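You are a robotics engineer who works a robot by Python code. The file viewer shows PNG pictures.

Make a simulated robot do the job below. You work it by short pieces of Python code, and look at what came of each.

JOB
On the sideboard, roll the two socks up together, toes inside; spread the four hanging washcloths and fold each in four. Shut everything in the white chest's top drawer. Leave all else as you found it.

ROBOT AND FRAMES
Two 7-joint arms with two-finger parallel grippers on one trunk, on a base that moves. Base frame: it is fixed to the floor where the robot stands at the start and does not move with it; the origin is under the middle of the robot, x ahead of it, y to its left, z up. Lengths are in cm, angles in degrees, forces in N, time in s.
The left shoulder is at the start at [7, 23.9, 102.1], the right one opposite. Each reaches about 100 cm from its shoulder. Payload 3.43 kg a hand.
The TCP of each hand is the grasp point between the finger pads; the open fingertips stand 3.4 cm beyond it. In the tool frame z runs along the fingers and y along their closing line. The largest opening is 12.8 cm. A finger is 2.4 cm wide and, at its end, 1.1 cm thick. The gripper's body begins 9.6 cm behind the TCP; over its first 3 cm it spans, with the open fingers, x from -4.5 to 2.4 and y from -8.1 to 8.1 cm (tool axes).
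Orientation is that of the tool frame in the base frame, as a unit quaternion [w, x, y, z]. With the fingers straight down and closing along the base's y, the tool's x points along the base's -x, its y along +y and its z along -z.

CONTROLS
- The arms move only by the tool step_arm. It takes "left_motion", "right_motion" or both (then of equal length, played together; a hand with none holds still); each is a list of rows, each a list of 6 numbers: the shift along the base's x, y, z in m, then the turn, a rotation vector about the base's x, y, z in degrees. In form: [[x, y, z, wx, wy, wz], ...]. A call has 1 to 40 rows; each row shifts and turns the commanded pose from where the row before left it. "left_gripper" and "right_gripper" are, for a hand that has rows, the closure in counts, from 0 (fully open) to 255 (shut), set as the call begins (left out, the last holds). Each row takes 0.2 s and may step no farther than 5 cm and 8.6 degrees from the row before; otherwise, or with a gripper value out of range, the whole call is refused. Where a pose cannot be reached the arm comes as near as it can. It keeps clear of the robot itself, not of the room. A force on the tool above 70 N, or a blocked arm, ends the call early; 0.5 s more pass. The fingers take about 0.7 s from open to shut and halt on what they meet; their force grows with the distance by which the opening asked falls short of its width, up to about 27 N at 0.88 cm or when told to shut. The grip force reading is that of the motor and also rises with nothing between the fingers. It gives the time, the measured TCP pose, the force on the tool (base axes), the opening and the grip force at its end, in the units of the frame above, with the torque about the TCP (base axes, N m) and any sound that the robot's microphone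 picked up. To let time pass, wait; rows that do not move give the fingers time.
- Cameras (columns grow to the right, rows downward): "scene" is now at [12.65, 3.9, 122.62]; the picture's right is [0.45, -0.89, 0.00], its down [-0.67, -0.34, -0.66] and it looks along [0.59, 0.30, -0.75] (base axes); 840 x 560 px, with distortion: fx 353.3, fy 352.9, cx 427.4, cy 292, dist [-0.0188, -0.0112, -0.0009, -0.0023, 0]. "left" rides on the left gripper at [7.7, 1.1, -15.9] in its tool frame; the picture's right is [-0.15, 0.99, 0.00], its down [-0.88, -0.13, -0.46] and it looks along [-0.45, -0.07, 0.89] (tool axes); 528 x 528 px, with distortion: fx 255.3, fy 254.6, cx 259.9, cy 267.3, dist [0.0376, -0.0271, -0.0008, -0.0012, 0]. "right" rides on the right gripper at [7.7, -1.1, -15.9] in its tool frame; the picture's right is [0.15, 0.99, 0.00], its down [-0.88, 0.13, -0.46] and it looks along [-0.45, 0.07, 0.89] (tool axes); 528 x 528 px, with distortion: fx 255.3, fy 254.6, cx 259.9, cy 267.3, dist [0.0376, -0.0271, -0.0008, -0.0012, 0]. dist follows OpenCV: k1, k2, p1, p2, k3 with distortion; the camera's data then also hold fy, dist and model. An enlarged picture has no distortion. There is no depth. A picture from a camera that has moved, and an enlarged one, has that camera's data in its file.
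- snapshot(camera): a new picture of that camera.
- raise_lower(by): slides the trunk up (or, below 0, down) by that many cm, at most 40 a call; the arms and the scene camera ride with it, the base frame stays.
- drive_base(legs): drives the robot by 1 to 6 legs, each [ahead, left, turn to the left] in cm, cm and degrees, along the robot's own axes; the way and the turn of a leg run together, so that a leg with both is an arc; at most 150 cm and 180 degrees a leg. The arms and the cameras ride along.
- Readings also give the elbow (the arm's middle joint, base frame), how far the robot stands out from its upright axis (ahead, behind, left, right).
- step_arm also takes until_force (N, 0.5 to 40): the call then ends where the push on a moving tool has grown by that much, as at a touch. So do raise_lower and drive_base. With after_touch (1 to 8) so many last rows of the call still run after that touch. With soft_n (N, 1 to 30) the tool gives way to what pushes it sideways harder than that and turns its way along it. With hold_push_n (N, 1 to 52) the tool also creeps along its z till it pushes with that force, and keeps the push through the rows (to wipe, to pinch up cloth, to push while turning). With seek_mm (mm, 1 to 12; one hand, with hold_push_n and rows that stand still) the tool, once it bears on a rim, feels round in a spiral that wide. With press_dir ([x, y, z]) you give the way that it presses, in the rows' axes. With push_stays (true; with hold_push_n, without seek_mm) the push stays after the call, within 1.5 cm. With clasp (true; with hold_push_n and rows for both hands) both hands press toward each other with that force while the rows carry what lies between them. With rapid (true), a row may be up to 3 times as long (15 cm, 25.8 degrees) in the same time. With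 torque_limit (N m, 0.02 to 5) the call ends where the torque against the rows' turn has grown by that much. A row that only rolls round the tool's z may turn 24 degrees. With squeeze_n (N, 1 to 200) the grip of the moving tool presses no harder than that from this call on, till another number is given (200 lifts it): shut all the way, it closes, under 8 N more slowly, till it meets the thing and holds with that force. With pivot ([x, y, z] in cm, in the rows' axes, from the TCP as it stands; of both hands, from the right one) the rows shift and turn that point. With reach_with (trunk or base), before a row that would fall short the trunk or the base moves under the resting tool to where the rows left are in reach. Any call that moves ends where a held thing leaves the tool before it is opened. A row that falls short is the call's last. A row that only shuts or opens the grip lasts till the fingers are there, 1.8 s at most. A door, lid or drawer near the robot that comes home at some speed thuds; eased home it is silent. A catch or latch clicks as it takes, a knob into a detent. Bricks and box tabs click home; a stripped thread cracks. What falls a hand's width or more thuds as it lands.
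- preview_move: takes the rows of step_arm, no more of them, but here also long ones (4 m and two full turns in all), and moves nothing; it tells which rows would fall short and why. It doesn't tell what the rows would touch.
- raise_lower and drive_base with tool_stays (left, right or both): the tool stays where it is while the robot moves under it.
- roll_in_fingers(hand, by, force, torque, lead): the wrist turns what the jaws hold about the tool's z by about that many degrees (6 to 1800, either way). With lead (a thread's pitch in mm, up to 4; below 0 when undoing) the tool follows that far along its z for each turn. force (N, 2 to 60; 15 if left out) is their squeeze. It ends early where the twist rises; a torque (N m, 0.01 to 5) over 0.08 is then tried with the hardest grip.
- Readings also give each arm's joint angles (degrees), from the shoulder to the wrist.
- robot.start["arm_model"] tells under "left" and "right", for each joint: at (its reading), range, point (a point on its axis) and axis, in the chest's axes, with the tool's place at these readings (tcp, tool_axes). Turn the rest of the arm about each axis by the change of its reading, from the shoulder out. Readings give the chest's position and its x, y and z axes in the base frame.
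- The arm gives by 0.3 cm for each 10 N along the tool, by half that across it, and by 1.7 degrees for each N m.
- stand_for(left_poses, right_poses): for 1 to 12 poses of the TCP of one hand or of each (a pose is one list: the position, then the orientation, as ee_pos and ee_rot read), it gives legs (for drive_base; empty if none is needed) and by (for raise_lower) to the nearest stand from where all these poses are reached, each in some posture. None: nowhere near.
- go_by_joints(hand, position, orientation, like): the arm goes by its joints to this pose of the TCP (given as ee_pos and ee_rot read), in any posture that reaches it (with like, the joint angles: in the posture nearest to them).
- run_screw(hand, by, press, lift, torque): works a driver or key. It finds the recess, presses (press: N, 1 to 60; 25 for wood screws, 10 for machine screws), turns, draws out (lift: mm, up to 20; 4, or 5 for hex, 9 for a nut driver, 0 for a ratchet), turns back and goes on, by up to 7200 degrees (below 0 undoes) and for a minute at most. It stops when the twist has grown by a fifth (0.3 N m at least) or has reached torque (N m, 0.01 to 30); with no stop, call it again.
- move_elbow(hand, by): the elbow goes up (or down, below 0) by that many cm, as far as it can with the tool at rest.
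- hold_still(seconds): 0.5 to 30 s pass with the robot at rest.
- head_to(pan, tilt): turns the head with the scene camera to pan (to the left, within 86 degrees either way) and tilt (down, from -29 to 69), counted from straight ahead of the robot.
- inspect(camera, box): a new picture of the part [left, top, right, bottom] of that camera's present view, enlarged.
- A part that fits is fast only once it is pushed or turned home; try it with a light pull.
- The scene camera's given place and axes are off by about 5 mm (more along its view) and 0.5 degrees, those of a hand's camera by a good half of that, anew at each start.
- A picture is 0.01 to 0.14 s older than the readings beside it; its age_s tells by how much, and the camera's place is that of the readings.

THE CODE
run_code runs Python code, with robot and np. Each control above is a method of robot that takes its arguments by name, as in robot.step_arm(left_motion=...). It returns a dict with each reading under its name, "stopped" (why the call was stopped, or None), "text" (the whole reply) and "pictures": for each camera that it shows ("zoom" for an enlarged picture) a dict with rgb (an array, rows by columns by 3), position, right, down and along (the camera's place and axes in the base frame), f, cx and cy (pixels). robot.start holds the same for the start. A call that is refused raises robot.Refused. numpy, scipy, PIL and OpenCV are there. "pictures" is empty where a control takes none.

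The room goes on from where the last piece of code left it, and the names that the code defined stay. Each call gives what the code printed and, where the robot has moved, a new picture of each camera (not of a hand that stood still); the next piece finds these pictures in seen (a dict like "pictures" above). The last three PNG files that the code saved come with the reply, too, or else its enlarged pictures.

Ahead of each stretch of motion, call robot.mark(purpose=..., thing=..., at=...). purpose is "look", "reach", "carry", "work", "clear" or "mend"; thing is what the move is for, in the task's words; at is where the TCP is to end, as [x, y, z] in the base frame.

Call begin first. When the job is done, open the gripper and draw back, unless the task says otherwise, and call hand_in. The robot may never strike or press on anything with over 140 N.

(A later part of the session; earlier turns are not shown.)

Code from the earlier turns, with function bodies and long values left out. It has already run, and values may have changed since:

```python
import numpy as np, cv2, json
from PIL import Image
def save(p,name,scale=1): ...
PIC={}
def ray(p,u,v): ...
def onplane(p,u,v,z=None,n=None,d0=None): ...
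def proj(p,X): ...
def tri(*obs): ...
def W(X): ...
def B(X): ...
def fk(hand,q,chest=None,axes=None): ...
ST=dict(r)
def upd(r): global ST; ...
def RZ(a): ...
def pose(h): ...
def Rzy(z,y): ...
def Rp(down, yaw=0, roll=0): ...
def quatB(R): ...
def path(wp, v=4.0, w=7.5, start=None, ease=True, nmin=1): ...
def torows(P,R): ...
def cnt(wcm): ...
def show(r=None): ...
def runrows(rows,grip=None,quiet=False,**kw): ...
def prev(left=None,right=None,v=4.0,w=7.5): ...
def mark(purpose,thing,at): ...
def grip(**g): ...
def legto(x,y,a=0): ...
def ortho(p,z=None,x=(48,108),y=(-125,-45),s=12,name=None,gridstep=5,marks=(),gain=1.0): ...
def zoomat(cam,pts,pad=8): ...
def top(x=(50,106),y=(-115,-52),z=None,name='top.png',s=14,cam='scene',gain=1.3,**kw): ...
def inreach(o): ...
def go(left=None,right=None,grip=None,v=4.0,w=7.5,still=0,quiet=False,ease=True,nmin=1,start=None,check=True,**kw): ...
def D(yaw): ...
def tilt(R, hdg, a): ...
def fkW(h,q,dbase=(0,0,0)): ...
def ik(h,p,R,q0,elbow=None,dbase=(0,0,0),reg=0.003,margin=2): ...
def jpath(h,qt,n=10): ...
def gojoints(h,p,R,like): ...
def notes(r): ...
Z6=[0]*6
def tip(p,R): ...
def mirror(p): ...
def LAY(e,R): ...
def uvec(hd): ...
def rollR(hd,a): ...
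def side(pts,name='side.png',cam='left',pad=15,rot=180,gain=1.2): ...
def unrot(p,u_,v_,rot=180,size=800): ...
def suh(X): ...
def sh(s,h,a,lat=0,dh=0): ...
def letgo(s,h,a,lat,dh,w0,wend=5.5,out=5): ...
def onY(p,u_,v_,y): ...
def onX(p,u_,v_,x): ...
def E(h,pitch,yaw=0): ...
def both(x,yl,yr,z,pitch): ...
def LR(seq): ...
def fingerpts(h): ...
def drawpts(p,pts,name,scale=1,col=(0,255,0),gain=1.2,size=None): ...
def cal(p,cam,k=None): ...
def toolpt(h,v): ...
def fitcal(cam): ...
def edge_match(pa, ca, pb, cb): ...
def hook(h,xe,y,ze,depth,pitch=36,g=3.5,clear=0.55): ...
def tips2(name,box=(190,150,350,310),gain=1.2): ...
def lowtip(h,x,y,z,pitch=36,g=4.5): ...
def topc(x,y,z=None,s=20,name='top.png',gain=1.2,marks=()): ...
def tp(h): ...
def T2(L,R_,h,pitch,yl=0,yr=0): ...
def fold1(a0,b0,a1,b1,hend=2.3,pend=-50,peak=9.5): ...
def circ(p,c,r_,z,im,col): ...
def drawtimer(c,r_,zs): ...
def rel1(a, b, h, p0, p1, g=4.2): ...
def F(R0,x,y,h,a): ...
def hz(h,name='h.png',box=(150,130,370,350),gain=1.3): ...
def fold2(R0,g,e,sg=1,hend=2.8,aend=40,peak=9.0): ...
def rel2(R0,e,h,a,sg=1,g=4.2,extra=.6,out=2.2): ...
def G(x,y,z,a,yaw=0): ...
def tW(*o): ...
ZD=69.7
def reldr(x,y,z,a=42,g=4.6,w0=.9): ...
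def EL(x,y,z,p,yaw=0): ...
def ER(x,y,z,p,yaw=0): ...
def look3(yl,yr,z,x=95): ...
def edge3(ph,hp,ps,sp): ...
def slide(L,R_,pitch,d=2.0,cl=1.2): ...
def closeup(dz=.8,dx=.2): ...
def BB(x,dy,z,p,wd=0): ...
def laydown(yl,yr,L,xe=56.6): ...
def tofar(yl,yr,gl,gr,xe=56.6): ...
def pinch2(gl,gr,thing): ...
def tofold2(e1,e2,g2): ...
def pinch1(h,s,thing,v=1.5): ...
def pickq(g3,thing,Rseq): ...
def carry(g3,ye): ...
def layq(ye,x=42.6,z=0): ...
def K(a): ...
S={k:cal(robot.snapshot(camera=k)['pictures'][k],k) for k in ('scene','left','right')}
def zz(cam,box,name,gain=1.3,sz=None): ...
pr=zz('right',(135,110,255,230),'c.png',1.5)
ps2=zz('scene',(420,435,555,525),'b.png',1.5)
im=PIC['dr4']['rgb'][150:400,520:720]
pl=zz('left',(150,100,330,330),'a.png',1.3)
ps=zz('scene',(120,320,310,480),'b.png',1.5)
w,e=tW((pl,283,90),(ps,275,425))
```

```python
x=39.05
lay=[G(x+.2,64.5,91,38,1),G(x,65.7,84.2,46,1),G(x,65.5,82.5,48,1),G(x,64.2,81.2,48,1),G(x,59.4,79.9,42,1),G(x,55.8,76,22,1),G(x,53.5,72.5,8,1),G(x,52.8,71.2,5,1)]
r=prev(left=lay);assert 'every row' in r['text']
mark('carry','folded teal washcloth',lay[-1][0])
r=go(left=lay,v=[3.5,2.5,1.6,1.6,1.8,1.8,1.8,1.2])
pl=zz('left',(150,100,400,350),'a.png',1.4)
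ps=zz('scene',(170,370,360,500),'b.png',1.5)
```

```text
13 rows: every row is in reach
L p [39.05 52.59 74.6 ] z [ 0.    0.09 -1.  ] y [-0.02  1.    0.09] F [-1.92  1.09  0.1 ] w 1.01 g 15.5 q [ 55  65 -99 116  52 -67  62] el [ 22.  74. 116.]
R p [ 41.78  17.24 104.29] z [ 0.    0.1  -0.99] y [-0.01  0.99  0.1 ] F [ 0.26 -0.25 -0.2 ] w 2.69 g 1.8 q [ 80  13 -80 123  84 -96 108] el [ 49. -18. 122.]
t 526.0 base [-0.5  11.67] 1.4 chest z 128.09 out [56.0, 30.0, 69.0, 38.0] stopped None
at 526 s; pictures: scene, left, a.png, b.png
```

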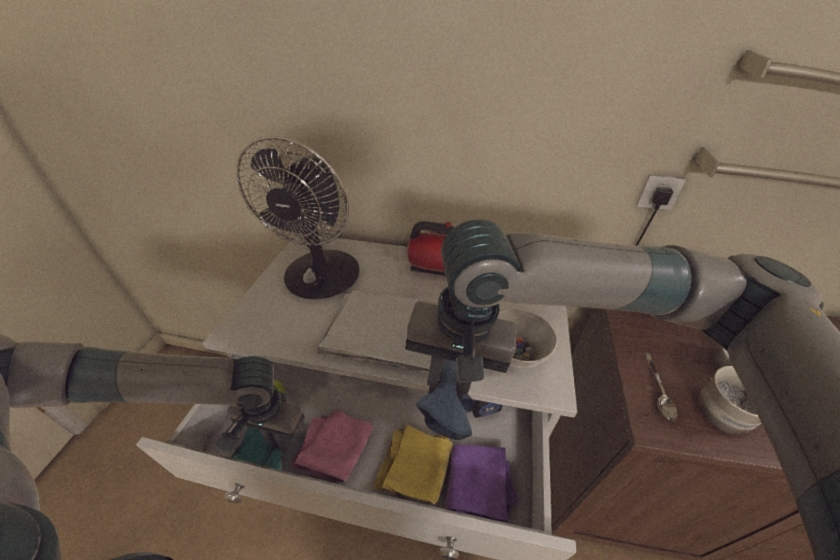

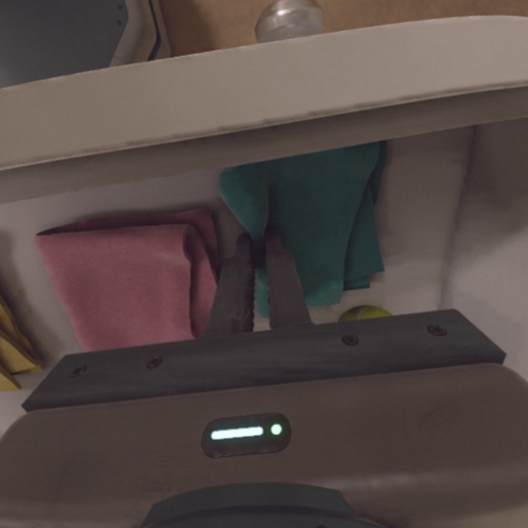

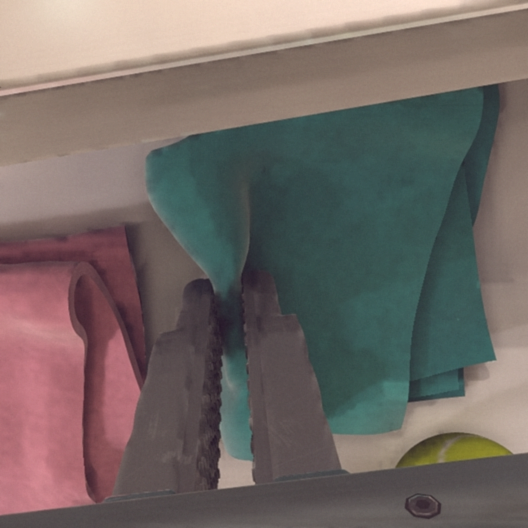

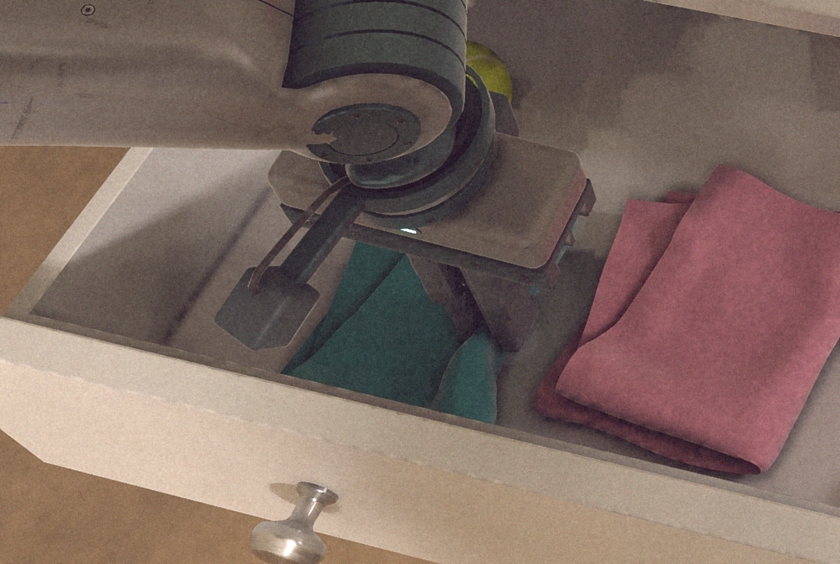

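```python
s1=[G(x,53.3,71.25,5,1)]
s2=[G(x+.3,53.3,75,4,1),tip([44,49,81],tilt(D(1),0,14))]
mark('clear','folded teal washcloth',s2[-1][0])
r=go(left=s1,grip={'left':5.6},nmin=2,still=1,quiet=True)
r=go(left=s2,v=[2,3])
S={k:cal(robot.snapshot(camera=k)['pictures'][k],k) for k in ('scene','left')}
raw=ortho(S['left'],ZD+.8,(30,56),(30,72),24,'top.png',gain=1.4)
ps=zz('scene',(180,380,380,500),'b.png',1.5)
```

```text
L p [43.24 49.08 84.41] z [ 0.24  0.   -0.97] y [-0.02  1.   -0.  ] F [-1.77  0.35 -1.  ] w 5.63 g 0.0 q [ 60  70 -94 129  47 -67  68] el [ 20.  76. 119.]
R p [ 41.8   17.24 104.28] z [ 0.    0.1  -0.99] y [-0.01  0.99  0.1 ] F [ 0.12 -0.43 -0.1 ] w 2.69 g 1.8 q [ 80  13 -80 122  84 -96 108] el [ 49. -18. 122.]
t 528.5 base [-0.5  11.67] 1.4 chest z 128.09 out [56.0, 30.0, 71.0, 38.0] stopped None
at 528 s; pictures: scene, left, top.png, b.png
```

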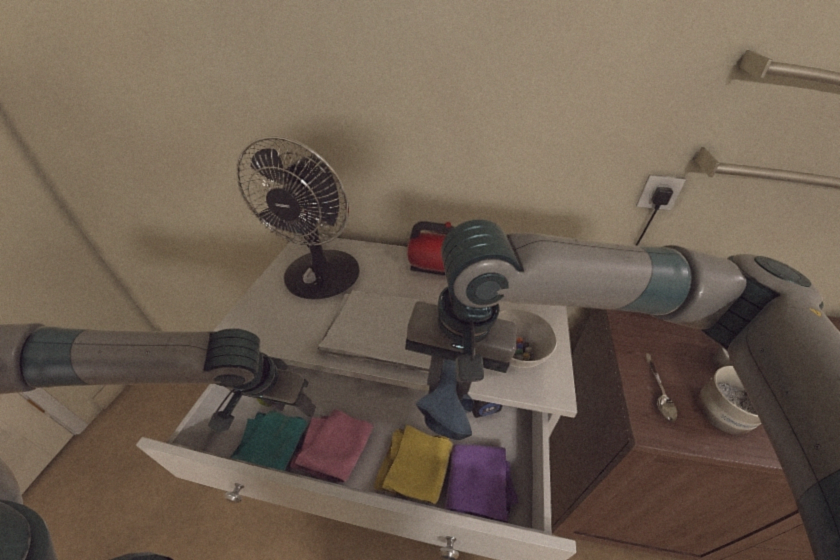

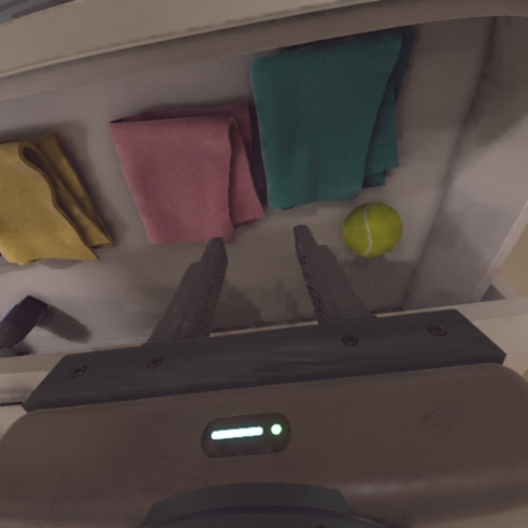

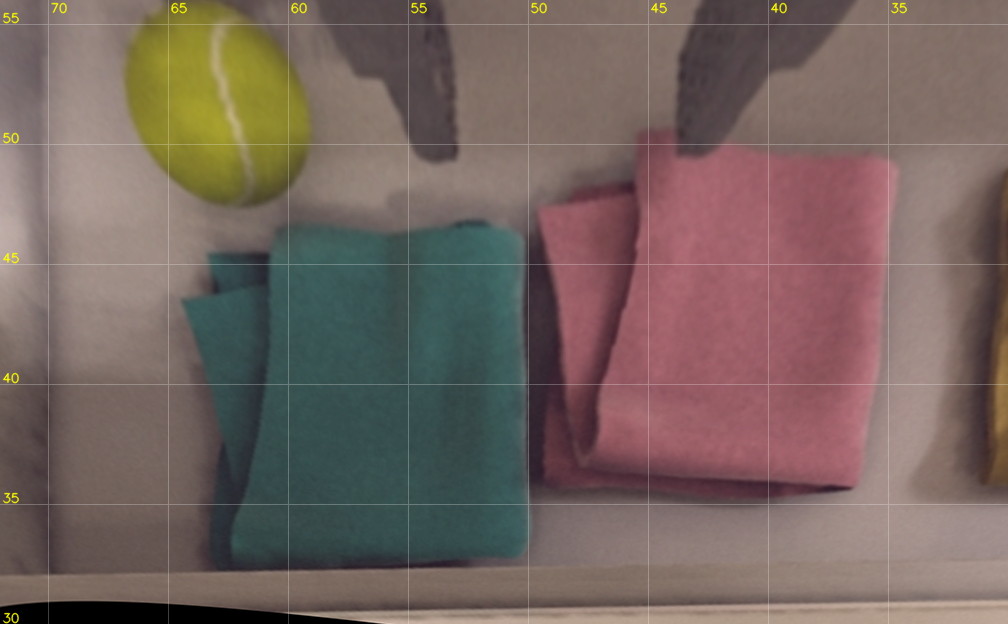

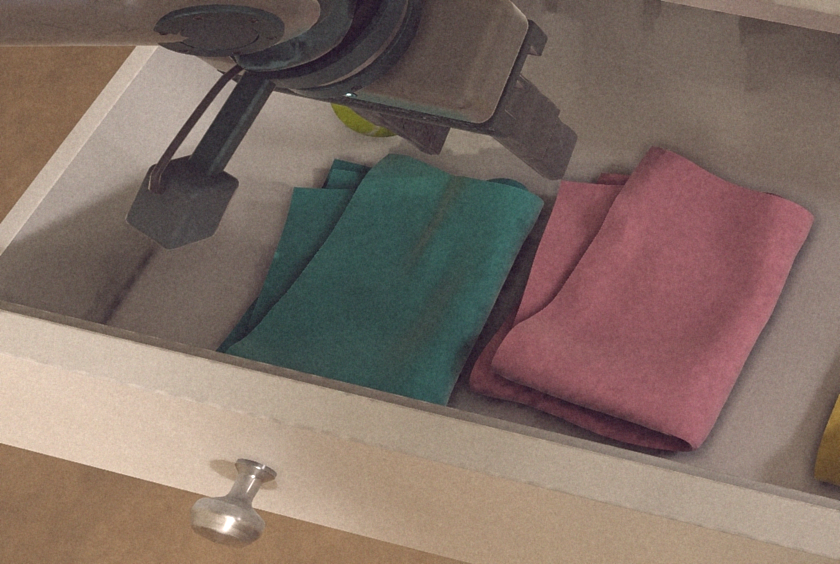

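```python
RT=tilt(D(1),0,22)
s=[tip([49.3,44.6,75.5],RT),tip([50.7,44.1,72.3],RT)]
mark('mend','pink washcloth corner',s[-1][0])
r=go(left=s,v=[3,1.8],grip={'left':0},squeeze_n=8)
pl=zz('left',(170,150,350,330),'a.png',1.4)
ps=zz('scene',(290,390,380,450),'b.png',1.5)
raw=ortho(pl,69.8,(42,56),(38,54),50,'top.png',gridstep=2,gain=1.4)
```

```text
L p [49.45 44.12 75.4 ] z [ 0.37 -0.   -0.93] y [-0.01  1.   -0.01] F [-1.26  0.35 -0.5 ] w 3.22 g 0.2 q [ 52  57 -95 116  30 -60  77] el [ 25.  71. 112.]
R p [ 41.79  17.25 104.3 ] z [ 0.    0.1  -0.99] y [-0.01  0.99  0.1 ] F [ 0.16 -0.24 -0.4 ] w 2.69 g 1.6 q [ 80  13 -80 123  84 -96 108] el [ 49. -17. 122.]
t 530.2 base [-0.5  11.67] 1.4 chest z 128.04 out [56.0, 30.0, 66.0, 38.0] stopped None
at 531 s; pictures: scene, left, a.png, b.png, top.png
```

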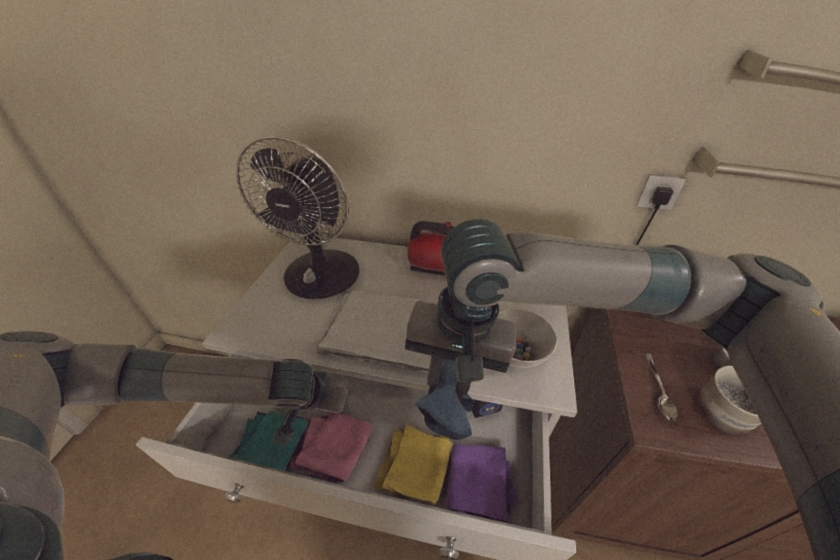

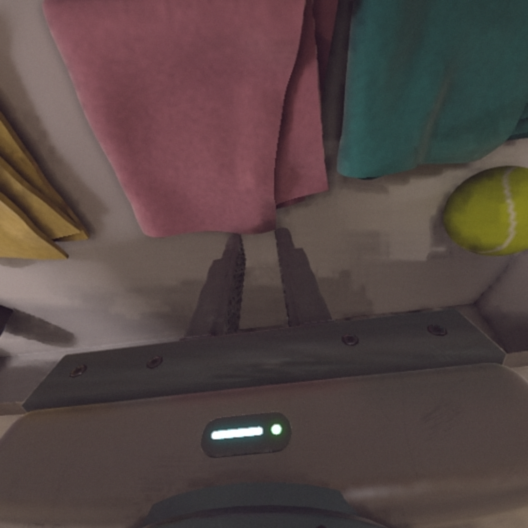

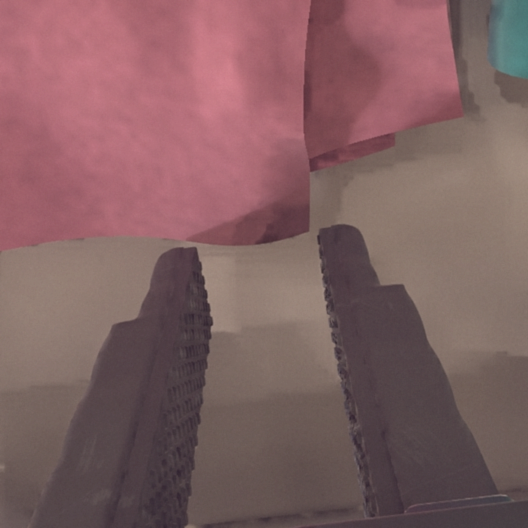

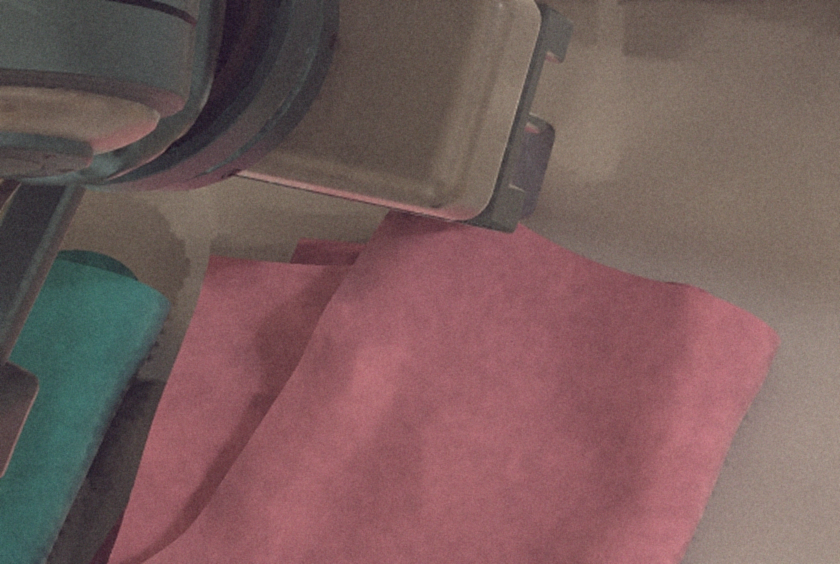

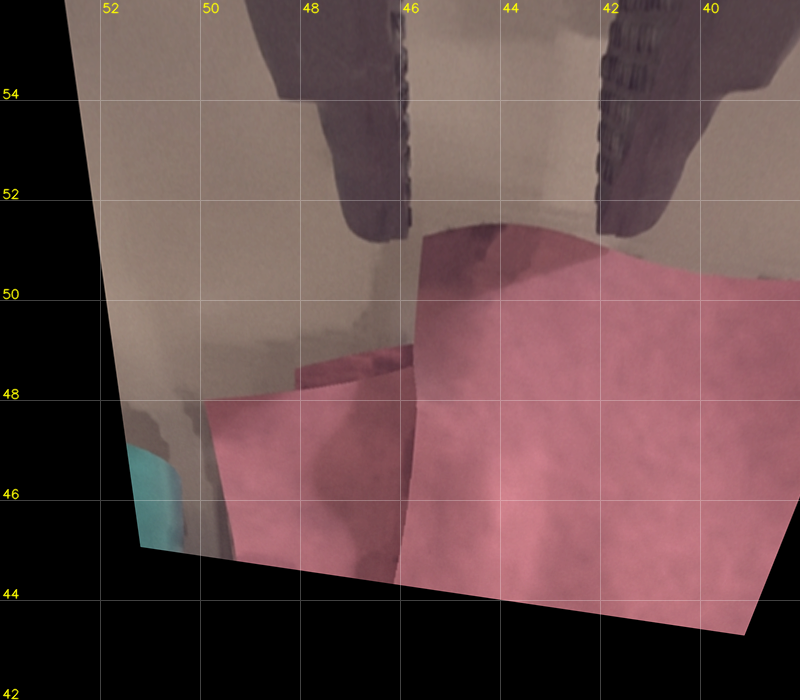

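```python
def stroke(h,d,n=4,f=3):
    row=list(B(np.array([d[0],d[1],0])/n)/100)+[0,0,0]
    runrows({h:[Z6]*2},hold_push_n=f,quiet=True);print('down',tp(h),W(ST[h+'_force']))
    return runrows({h:[row]*n},hold_push_n=f)
mark('mend','pink washcloth corner',tip([50.5,46.8,70.3],RT)[0])
r=go(left=[tip([50.8,44.2,70.7],RT)],v=0.8,grip={'left':0},squeeze_n=20,quiet=True);print(ST['left_width'],tp('left'))
r=stroke('left',(-.2,2.6))
pl=zz('left',(90,40,390,340),'a.png',1.4)
raw=ortho(pl,70.5,(34,56),(32,56),36,'top.png',gridstep=2,gain=1.4)
```

```text
0.0 [50.83 44.22 70.7 ]
down [50.89 44.2  70.56] [-1.39  0.17 -0.6 ]
L p [49.52 46.83 73.3 ] z [ 0.37 -0.01 -0.93] y [-0.01  1.   -0.01] F [-1.75 -0.06 -0.9 ] w 0.0 g 3.0 q [ 50  59 -95 112  30 -55  75] el [ 24.  71. 112.]
R p [ 41.79  17.25 104.29] z [ 0.    0.1  -0.99] y [-0.01  0.99  0.1 ] F [0.22 0.06 0.1 ] w 2.69 g 1.4 q [ 80  13 -80 123  84 -96 108] el [ 49. -18. 122.]
t 534.0 base [-0.5  11.67] 1.4 chest z 128.04 out [56.0, 30.0, 67.0, 38.0] stopped None
at 534 s; pictures: scene, left, a.png, top.png
```

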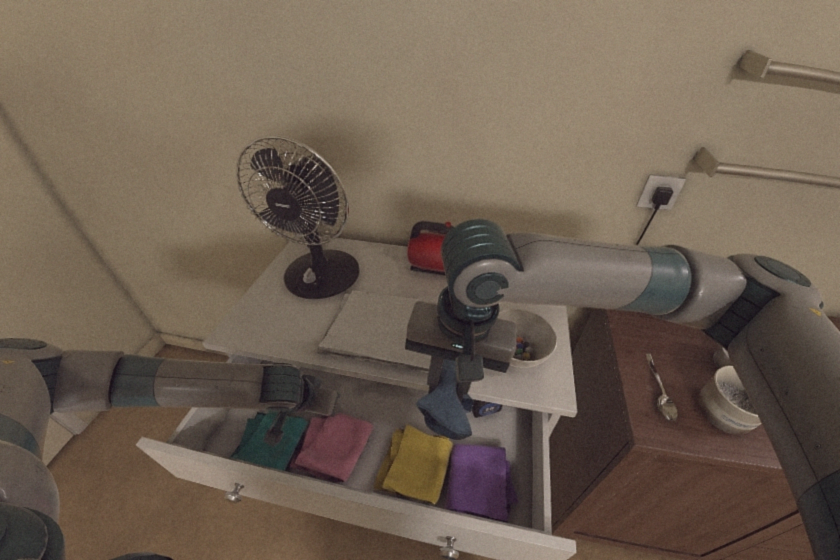

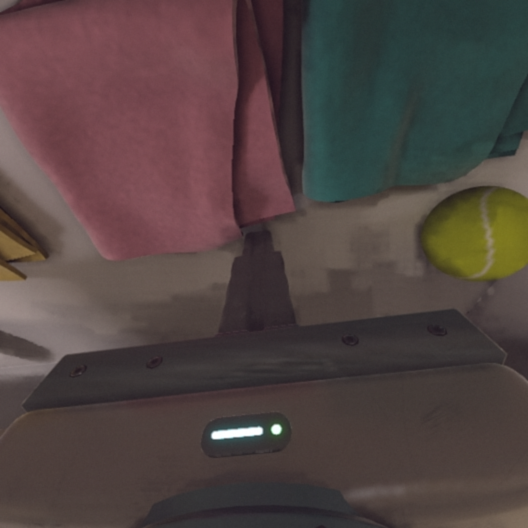

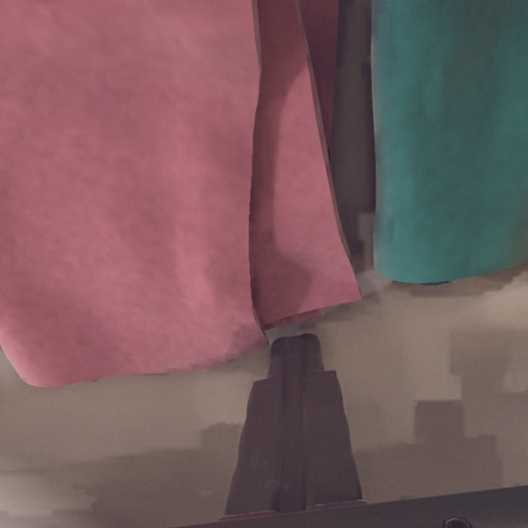

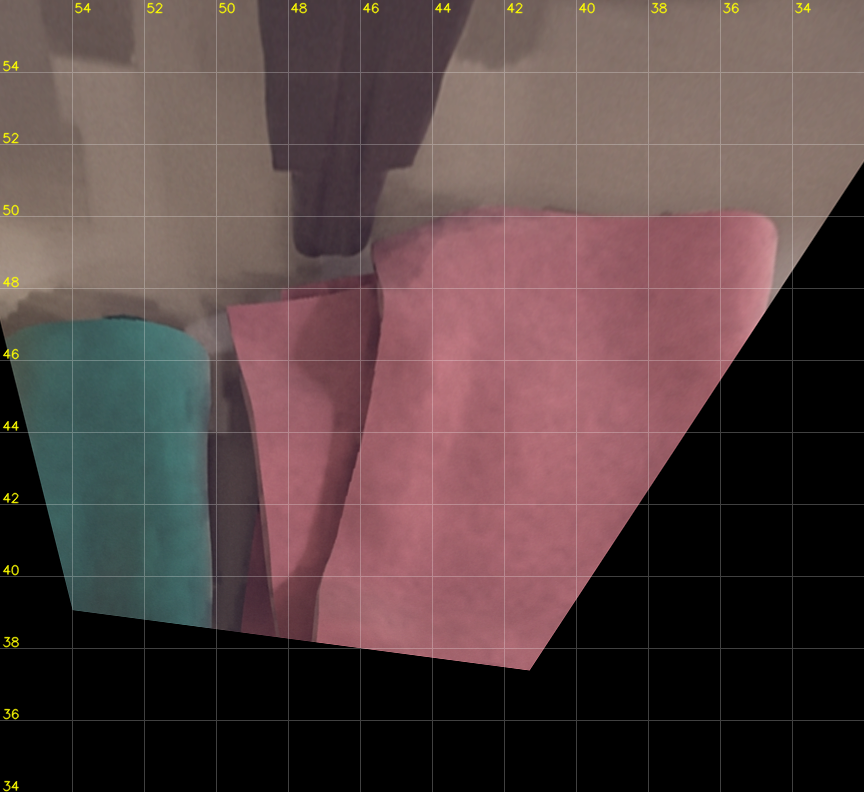

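```python
import inspect as _i
r=robot.snapshot(camera='scene'); 
from PIL import Image
Image.fromarray(r['pictures']['scene']['rgb']).save('s.png')
r2=robot.snapshot(camera='left'); Image.fromarray(r2['pictures']['left']['rgb']).save('l.png')
r3=robot.snapshot(camera='right'); Image.fromarray(r3['pictures']['right']['rgb']).save('r.png')
print(r['text'])
```

```text
taken
at 534 s; pictures: s.png, l.png, r.png
```

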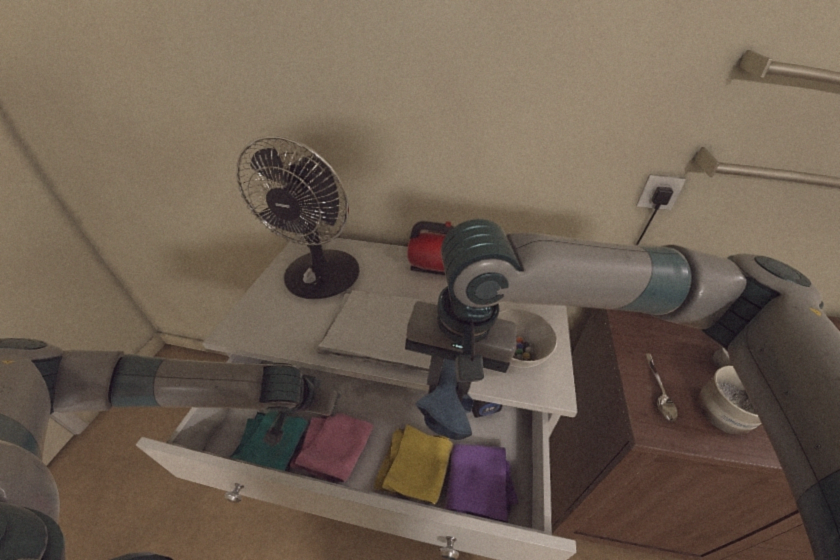

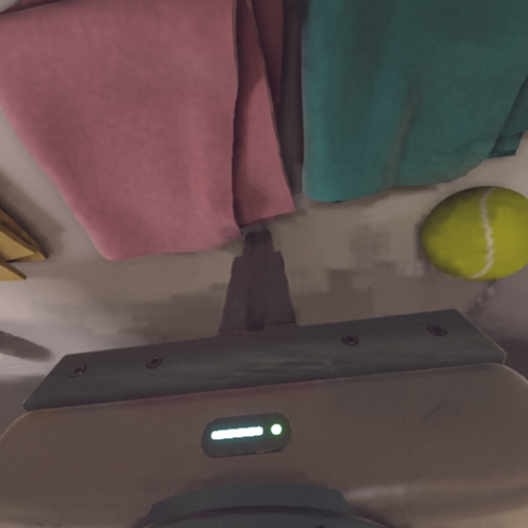

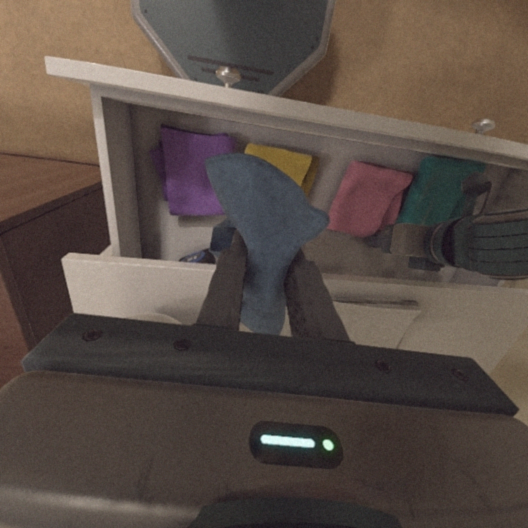

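```python
pl=cal(r2['pictures']['left'],'left')
ortho(pl,z=70.5,x=(30,58),y=(26,70),s=22,name='o.png',gridstep=2,gain=1.4)
hz('left','h.png',box=(150,110,370,330),gain=1.5)
zz('scene',(220,370,540,540),'z.png',gain=1.6)
show()
```

```text
L p [49.52 46.83 73.3 ] z [ 0.37 -0.01 -0.93] y [-0.01  1.   -0.01] F [-1.75 -0.06 -0.9 ] w 0.0 g 3.0 q [ 50  59 -95 112  30 -55  75] el [ 24.  71. 112.]
R p [ 41.79  17.25 104.29] z [ 0.    0.1  -0.99] y [-0.01  0.99  0.1 ] F [0.22 0.06 0.1 ] w 2.69 g 1.4 q [ 80  13 -80 123  84 -96 108] el [ 49. -18. 122.]
t 534.0 base [-0.5  11.67] 1.4 chest z 128.04 out [56.0, 30.0, 67.0, 38.0] stopped None
at 534 s; pictures: o.png, h.png, z.png
```

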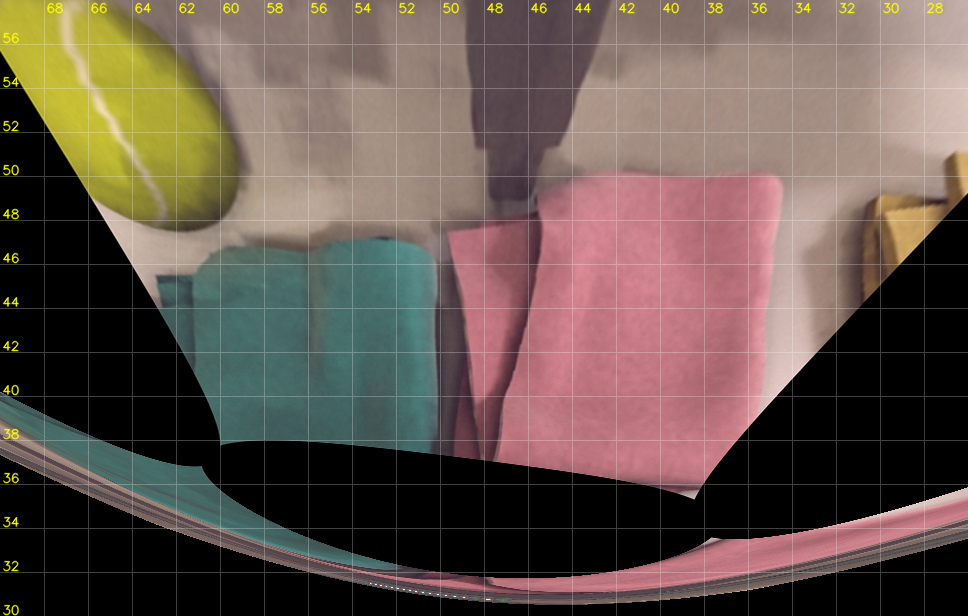

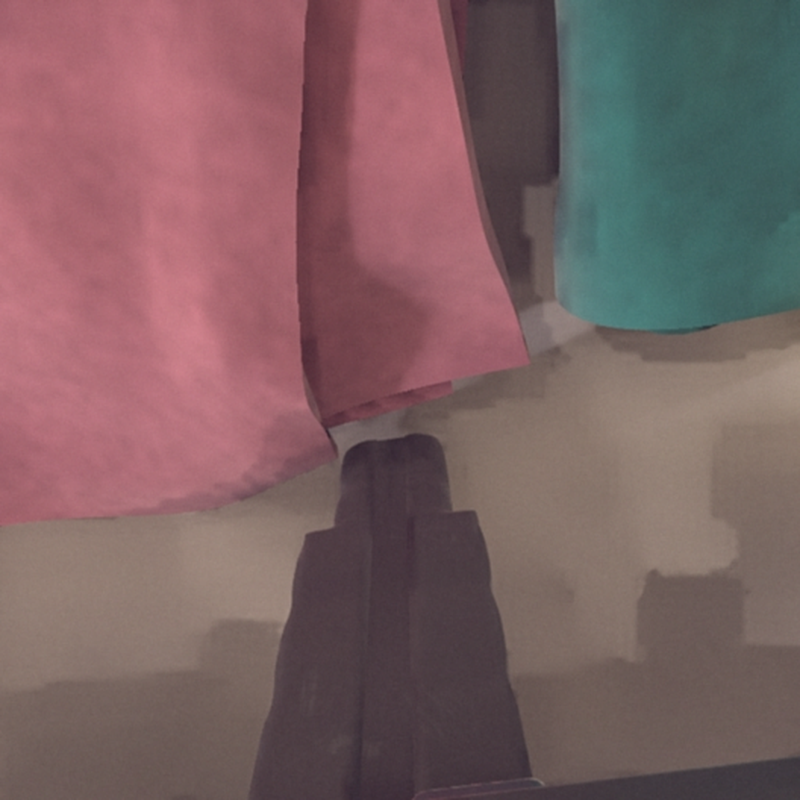

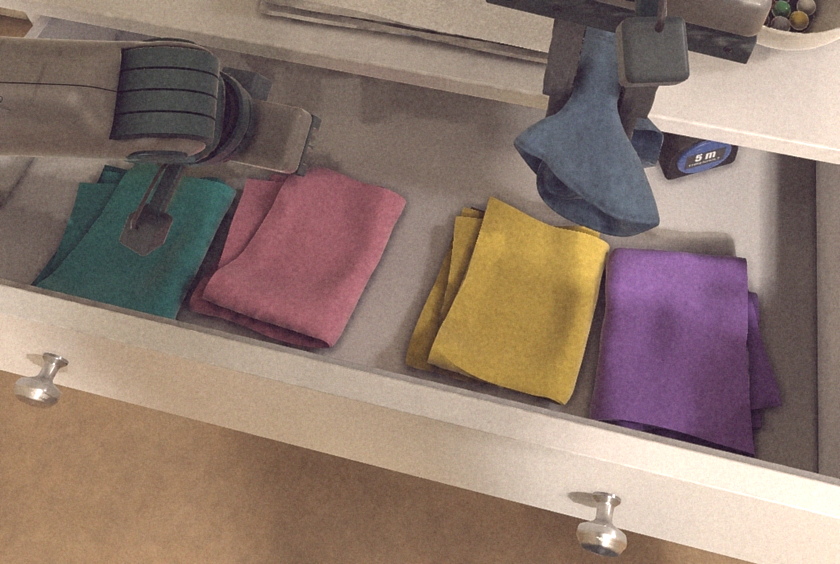

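```python
mark('mend','pink washcloth',[49.1,44.0,73.2])
go(left=[tip([50.7,46.6,72.0],RT),tip([50.35,44.0,72.2],RT),tip([50.35,44.0,70.9],RT)],v=1.2,quiet=True)
f0=W(ST['left_force']);print(tp('left'),f0)
r=runrows({'left':[[0,0,-0.002,0,0,0]]*7},until_force=3)
print(tp('left'),W(ST['left_force'])-f0)
hz('left','h.png',box=(150,110,370,330),gain=1.5)
```

```text
[50.34 44.   70.97] [-1.1   0.63 -0.4 ]
  >> stopped in row 7 (left hand): the force on the tool changed by as much as was asked; the commanded pose now lies on the row's line, as far along as the tool got
L p [49.09 43.98 73.34] z [ 0.38  0.01 -0.93] y [-0.02  1.   -0.  ] F [-0.06  0.22  1.5 ] w 0.0 g 3.6 q [ 49  56 -93 114  27 -60  78] el [ 25.  70. 110.]
R p [ 41.81  17.26 104.27] z [ 0.    0.1  -0.99] y [-0.01  0.99  0.1 ] F [0.  0.  0.1] w 2.69 g 1.9 q [ 80  13 -80 122  84 -96 108] el [ 49. -17. 122.]
t 537.4 base [-0.5  11.67] 1.4 chest z 128.04 out [56.0, 30.0, 65.0, 38.0] stopped stopped in row 7 (left hand): the force on the tool changed by as much as was asked; the commanded pose now lies on the row's line, as far along as the tool got
[50.38 44.   70.19] [ 1.04 -0.41  1.9 ]
at 537 s; pictures: scene, left, h.png
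```

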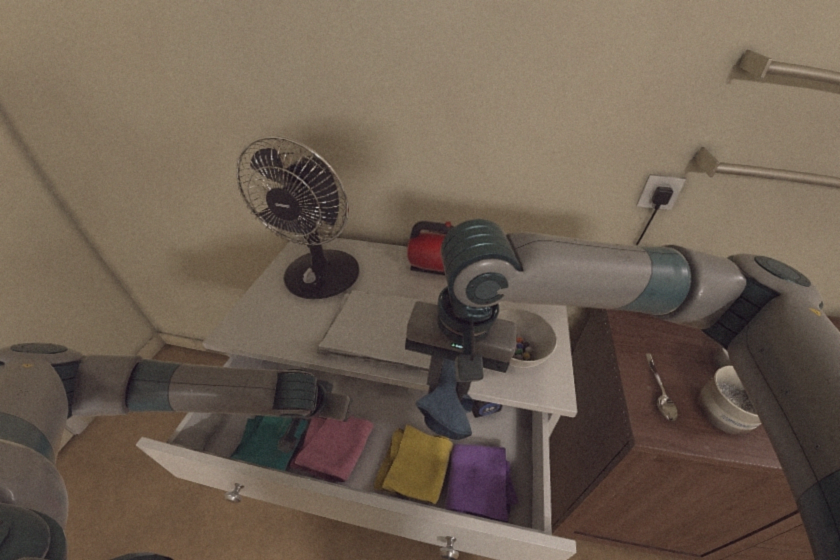

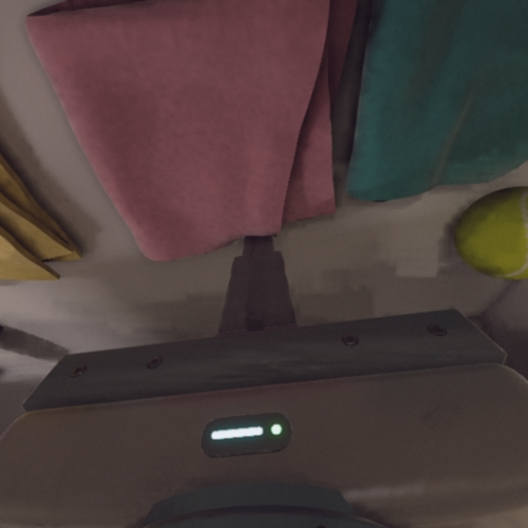

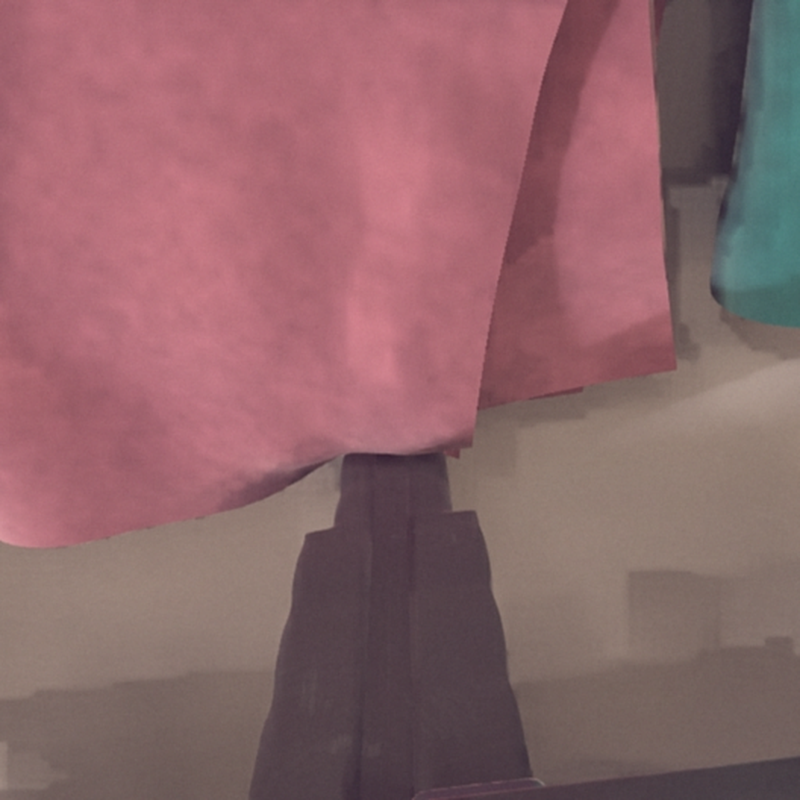

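```python
row=list(B(np.array([0,2.6,0])/5)/100)+[0,0,0]
r=runrows({'left':[row]*5},hold_push_n=2.5)
print(tp('left'))
hz('left','h.png',box=(150,110,370,330),gain=1.5)
zz('scene',(220,370,540,540),'z.png',gain=1.6)
```

```text
L p [49.05 46.52 73.29] z [ 0.38  0.   -0.93] y [-0.02  1.   -0.  ] F [-0.23 -1.18  1.4 ] w 0.0 g 3.2 q [ 48  59 -93 113  28 -57  75] el [ 24.  71. 111.]
R p [ 41.78  17.24 104.29] z [ 0.    0.1  -0.99] y [-0.01  0.99  0.1 ] F [-0.04 -0.2   0.2 ] w 2.69 g 1.9 q [ 80  13 -80 122  84 -96 108] el [ 49. -17. 122.]
t 538.9 base [-0.5  11.66] 1.4 chest z 128.04 out [56.0, 30.0, 66.0, 38.0] stopped None
[50.34 46.53 70.14]
at 539 s; pictures: scene, left, h.png, z.png
```

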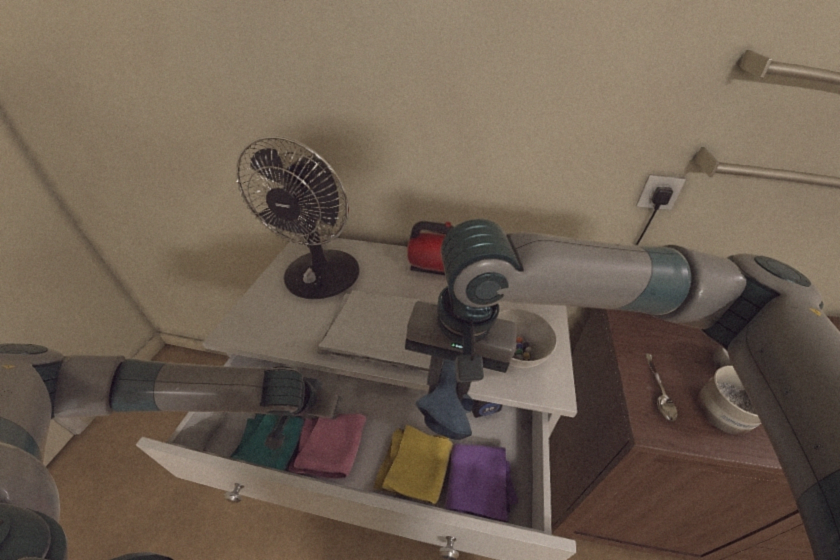

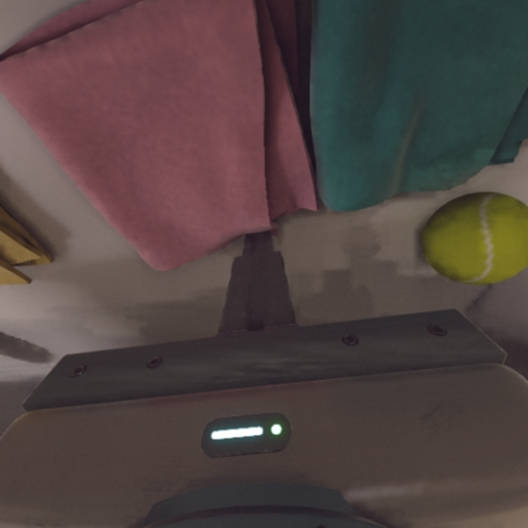

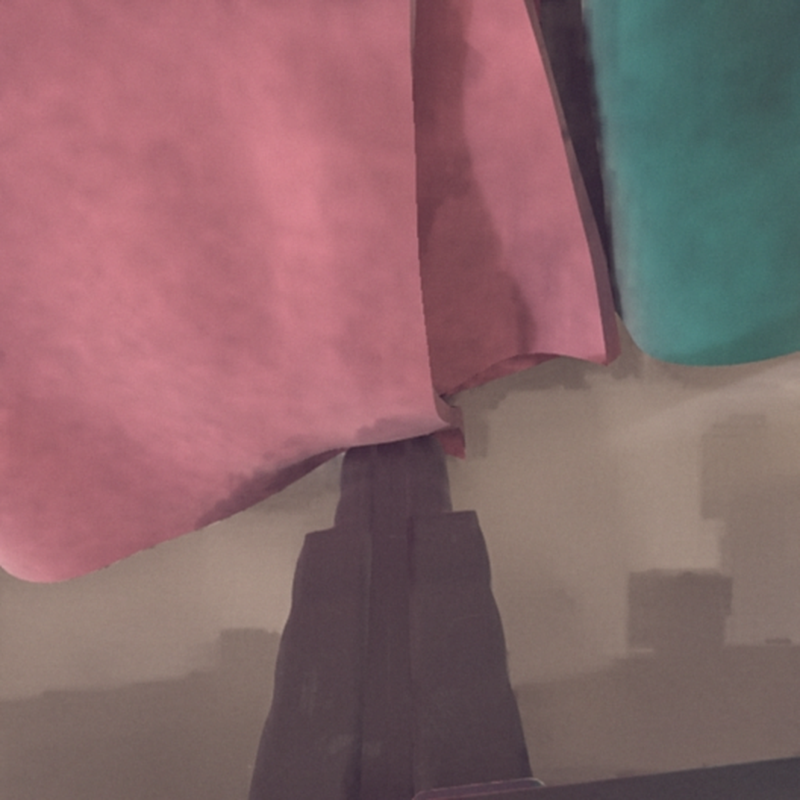

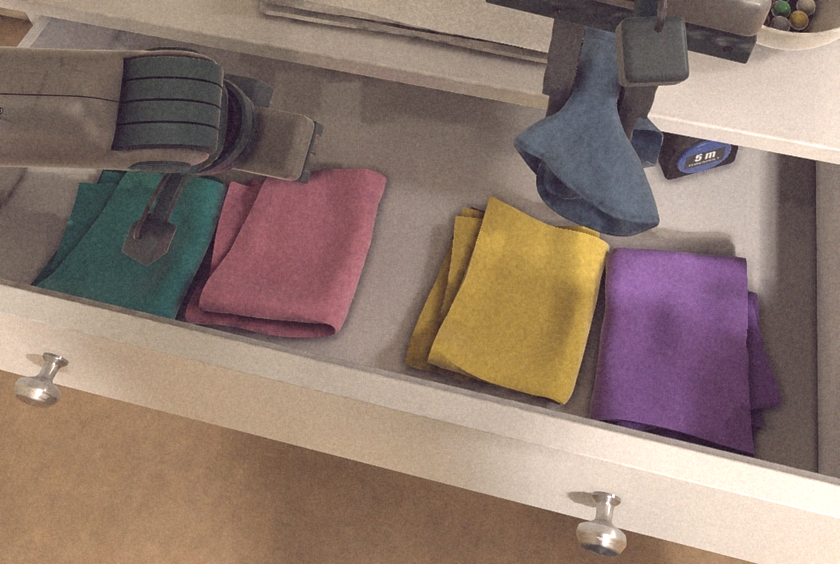

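```python
RT2=tilt(D(1),0,8)
mark('mend','teal washcloth',[42.5,63.0,82.4])
go(left=[tip([50.4,46.4,72.6],RT),tip([48.0,47.5,76.5],tilt(D(1),0,19)),tip([43.5,56,79.5],tilt(D(1),0,11)),tip([43.0,63.0,79.0],RT2)],v=3)
pl=cal(robot.snapshot(camera='left')['pictures']['left'],'left')
ortho(pl,z=70.3,x=(30,58),y=(32,72),s=24,name='o.png',gridstep=2,gain=1.5)
zz('scene',(200,370,420,520),'z.png',gain=1.6)
```

```text
L p [42.55 63.08 82.29] z [ 0.14 -0.   -0.99] y [-0.02  1.   -0.  ] F [-0.57  0.21 -0.1 ] w 0.0 g 3.2 q [ 56  80 -90 114  64 -56  40] el [ 14.  78. 122.]
R p [ 41.8   17.25 104.29] z [ 0.    0.1  -0.99] y [-0.01  0.99  0.1 ] F [-0.18  0.65  0.3 ] w 2.69 g 2.2 q [ 80  13 -80 123  84 -96 108] el [ 49. -18. 122.]
t 541.3 base [-0.5  11.67] 1.4 chest z 128.04 out [56.0, 30.0, 73.0, 38.0] stopped None
at 542 s; pictures: scene, left, o.png, z.png
```

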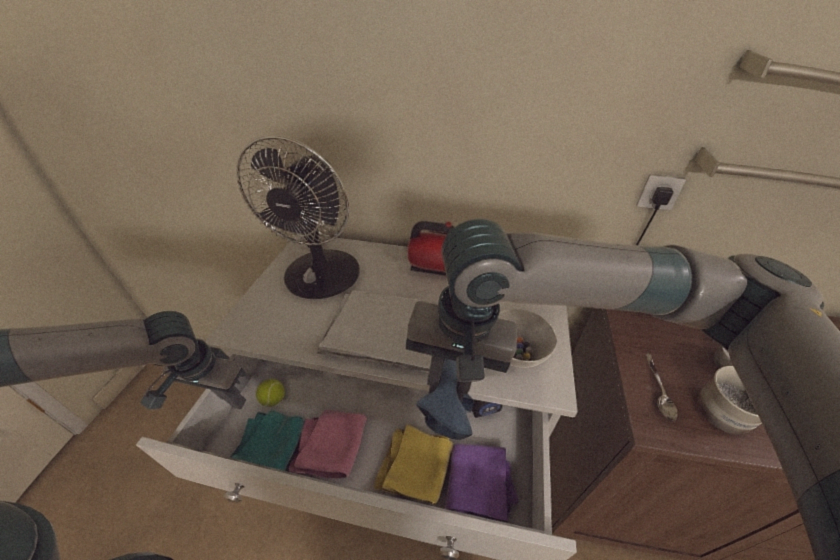

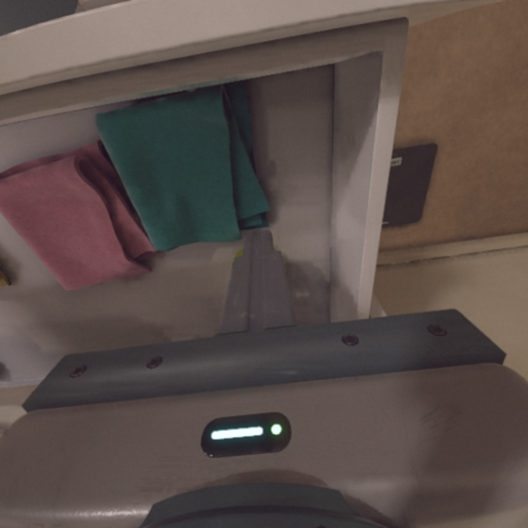

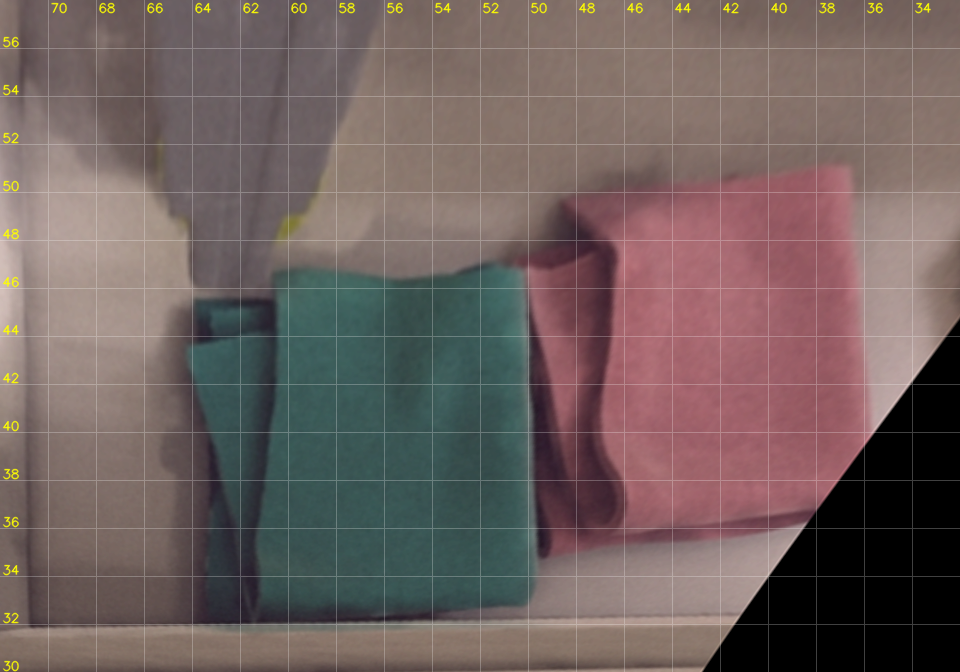

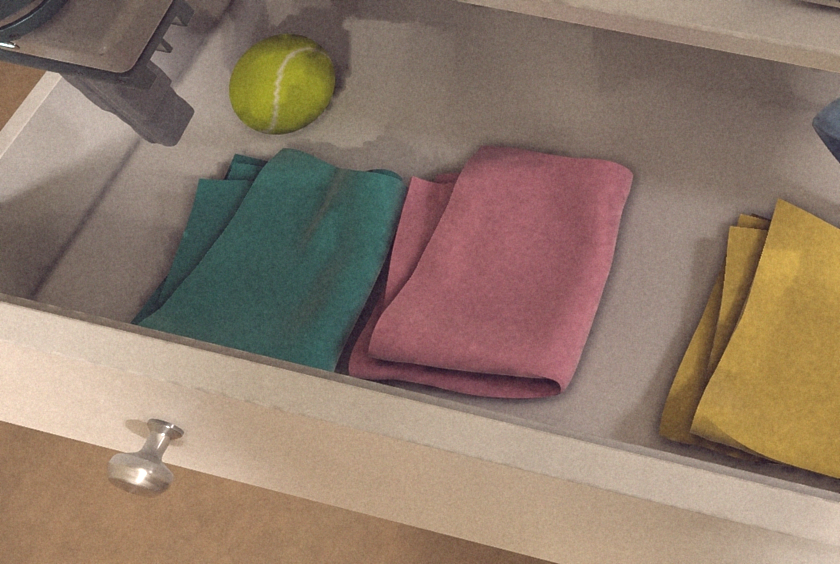

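```python
pz=zz('scene',(200,370,420,520),'z.png',gain=1.6)
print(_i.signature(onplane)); print('ball',onplane(pz,283,84,72.7))
```

```text
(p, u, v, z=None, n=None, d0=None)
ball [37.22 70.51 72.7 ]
at 542 s; pictures: z.png
```

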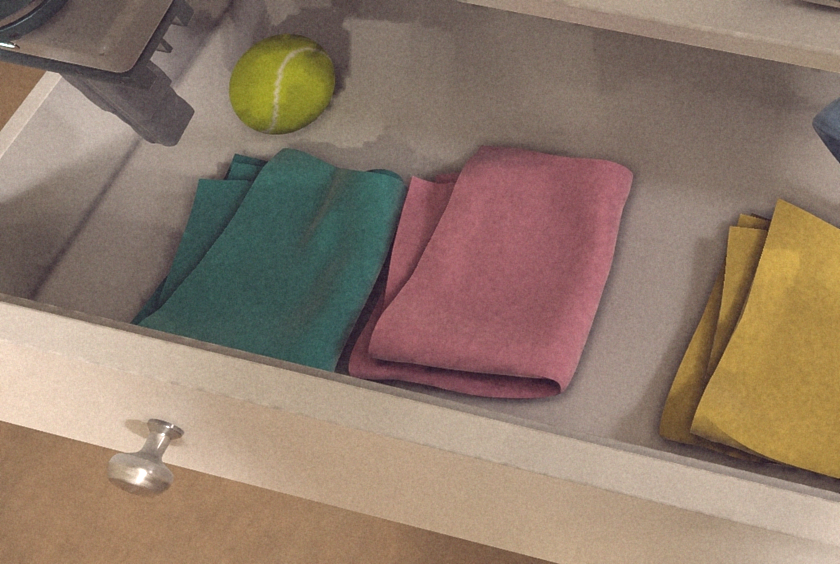

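```python
mark('mend','teal washcloth',[42.3,63.1,73.5])
go(left=[tip([42.8,63.1,71.4],RT2)],v=2.5,quiet=True)
f0=W(ST['left_force']);print(tp('left'),f0)
r=runrows({'left':[[0,0,-0.0015,0,0,0]]*10},until_force=2.0)
print(tp('left'),W(ST['left_force'])-f0)
hz('left','h.png',box=(150,110,370,330),gain=1.8)
```

```text
[42.77 63.05 71.39] [-0.08  0.12 -0.1 ]
  >> stopped in row 10 (left hand): the force on the tool changed by as much as was asked; the commanded pose now lies on the row's line, as far along as the tool got
L p [42.31 63.06 73.72] z [ 0.14  0.   -0.99] y [-0.02  1.    0.  ] F [-0.02  0.41  1.6 ] w 0.0 g 3.7 q [ 52  74 -96 105  58 -47  44] el [ 16.  77. 119.]
R p [ 41.79  17.25 104.28] z [ 0.    0.1  -0.99] y [-0.01  0.99  0.1 ] F [ 0.31  0.04 -0.4 ] w 2.69 g 1.8 q [ 80  13 -80 123  84 -96 108] el [ 49. -18. 121.]
t 545.8 base [-0.5  11.67] 1.4 chest z 127.95 out [56.0, 30.0, 72.0, 38.0] stopped stopped in row 10 (left hand): the force on the tool changed by as much as was asked; the commanded pose now lies on the row's line, as far along as the tool got
[42.79 63.07 70.35] [0.06 0.29 1.7 ]
at 546 s; pictures: scene, left, h.png
```

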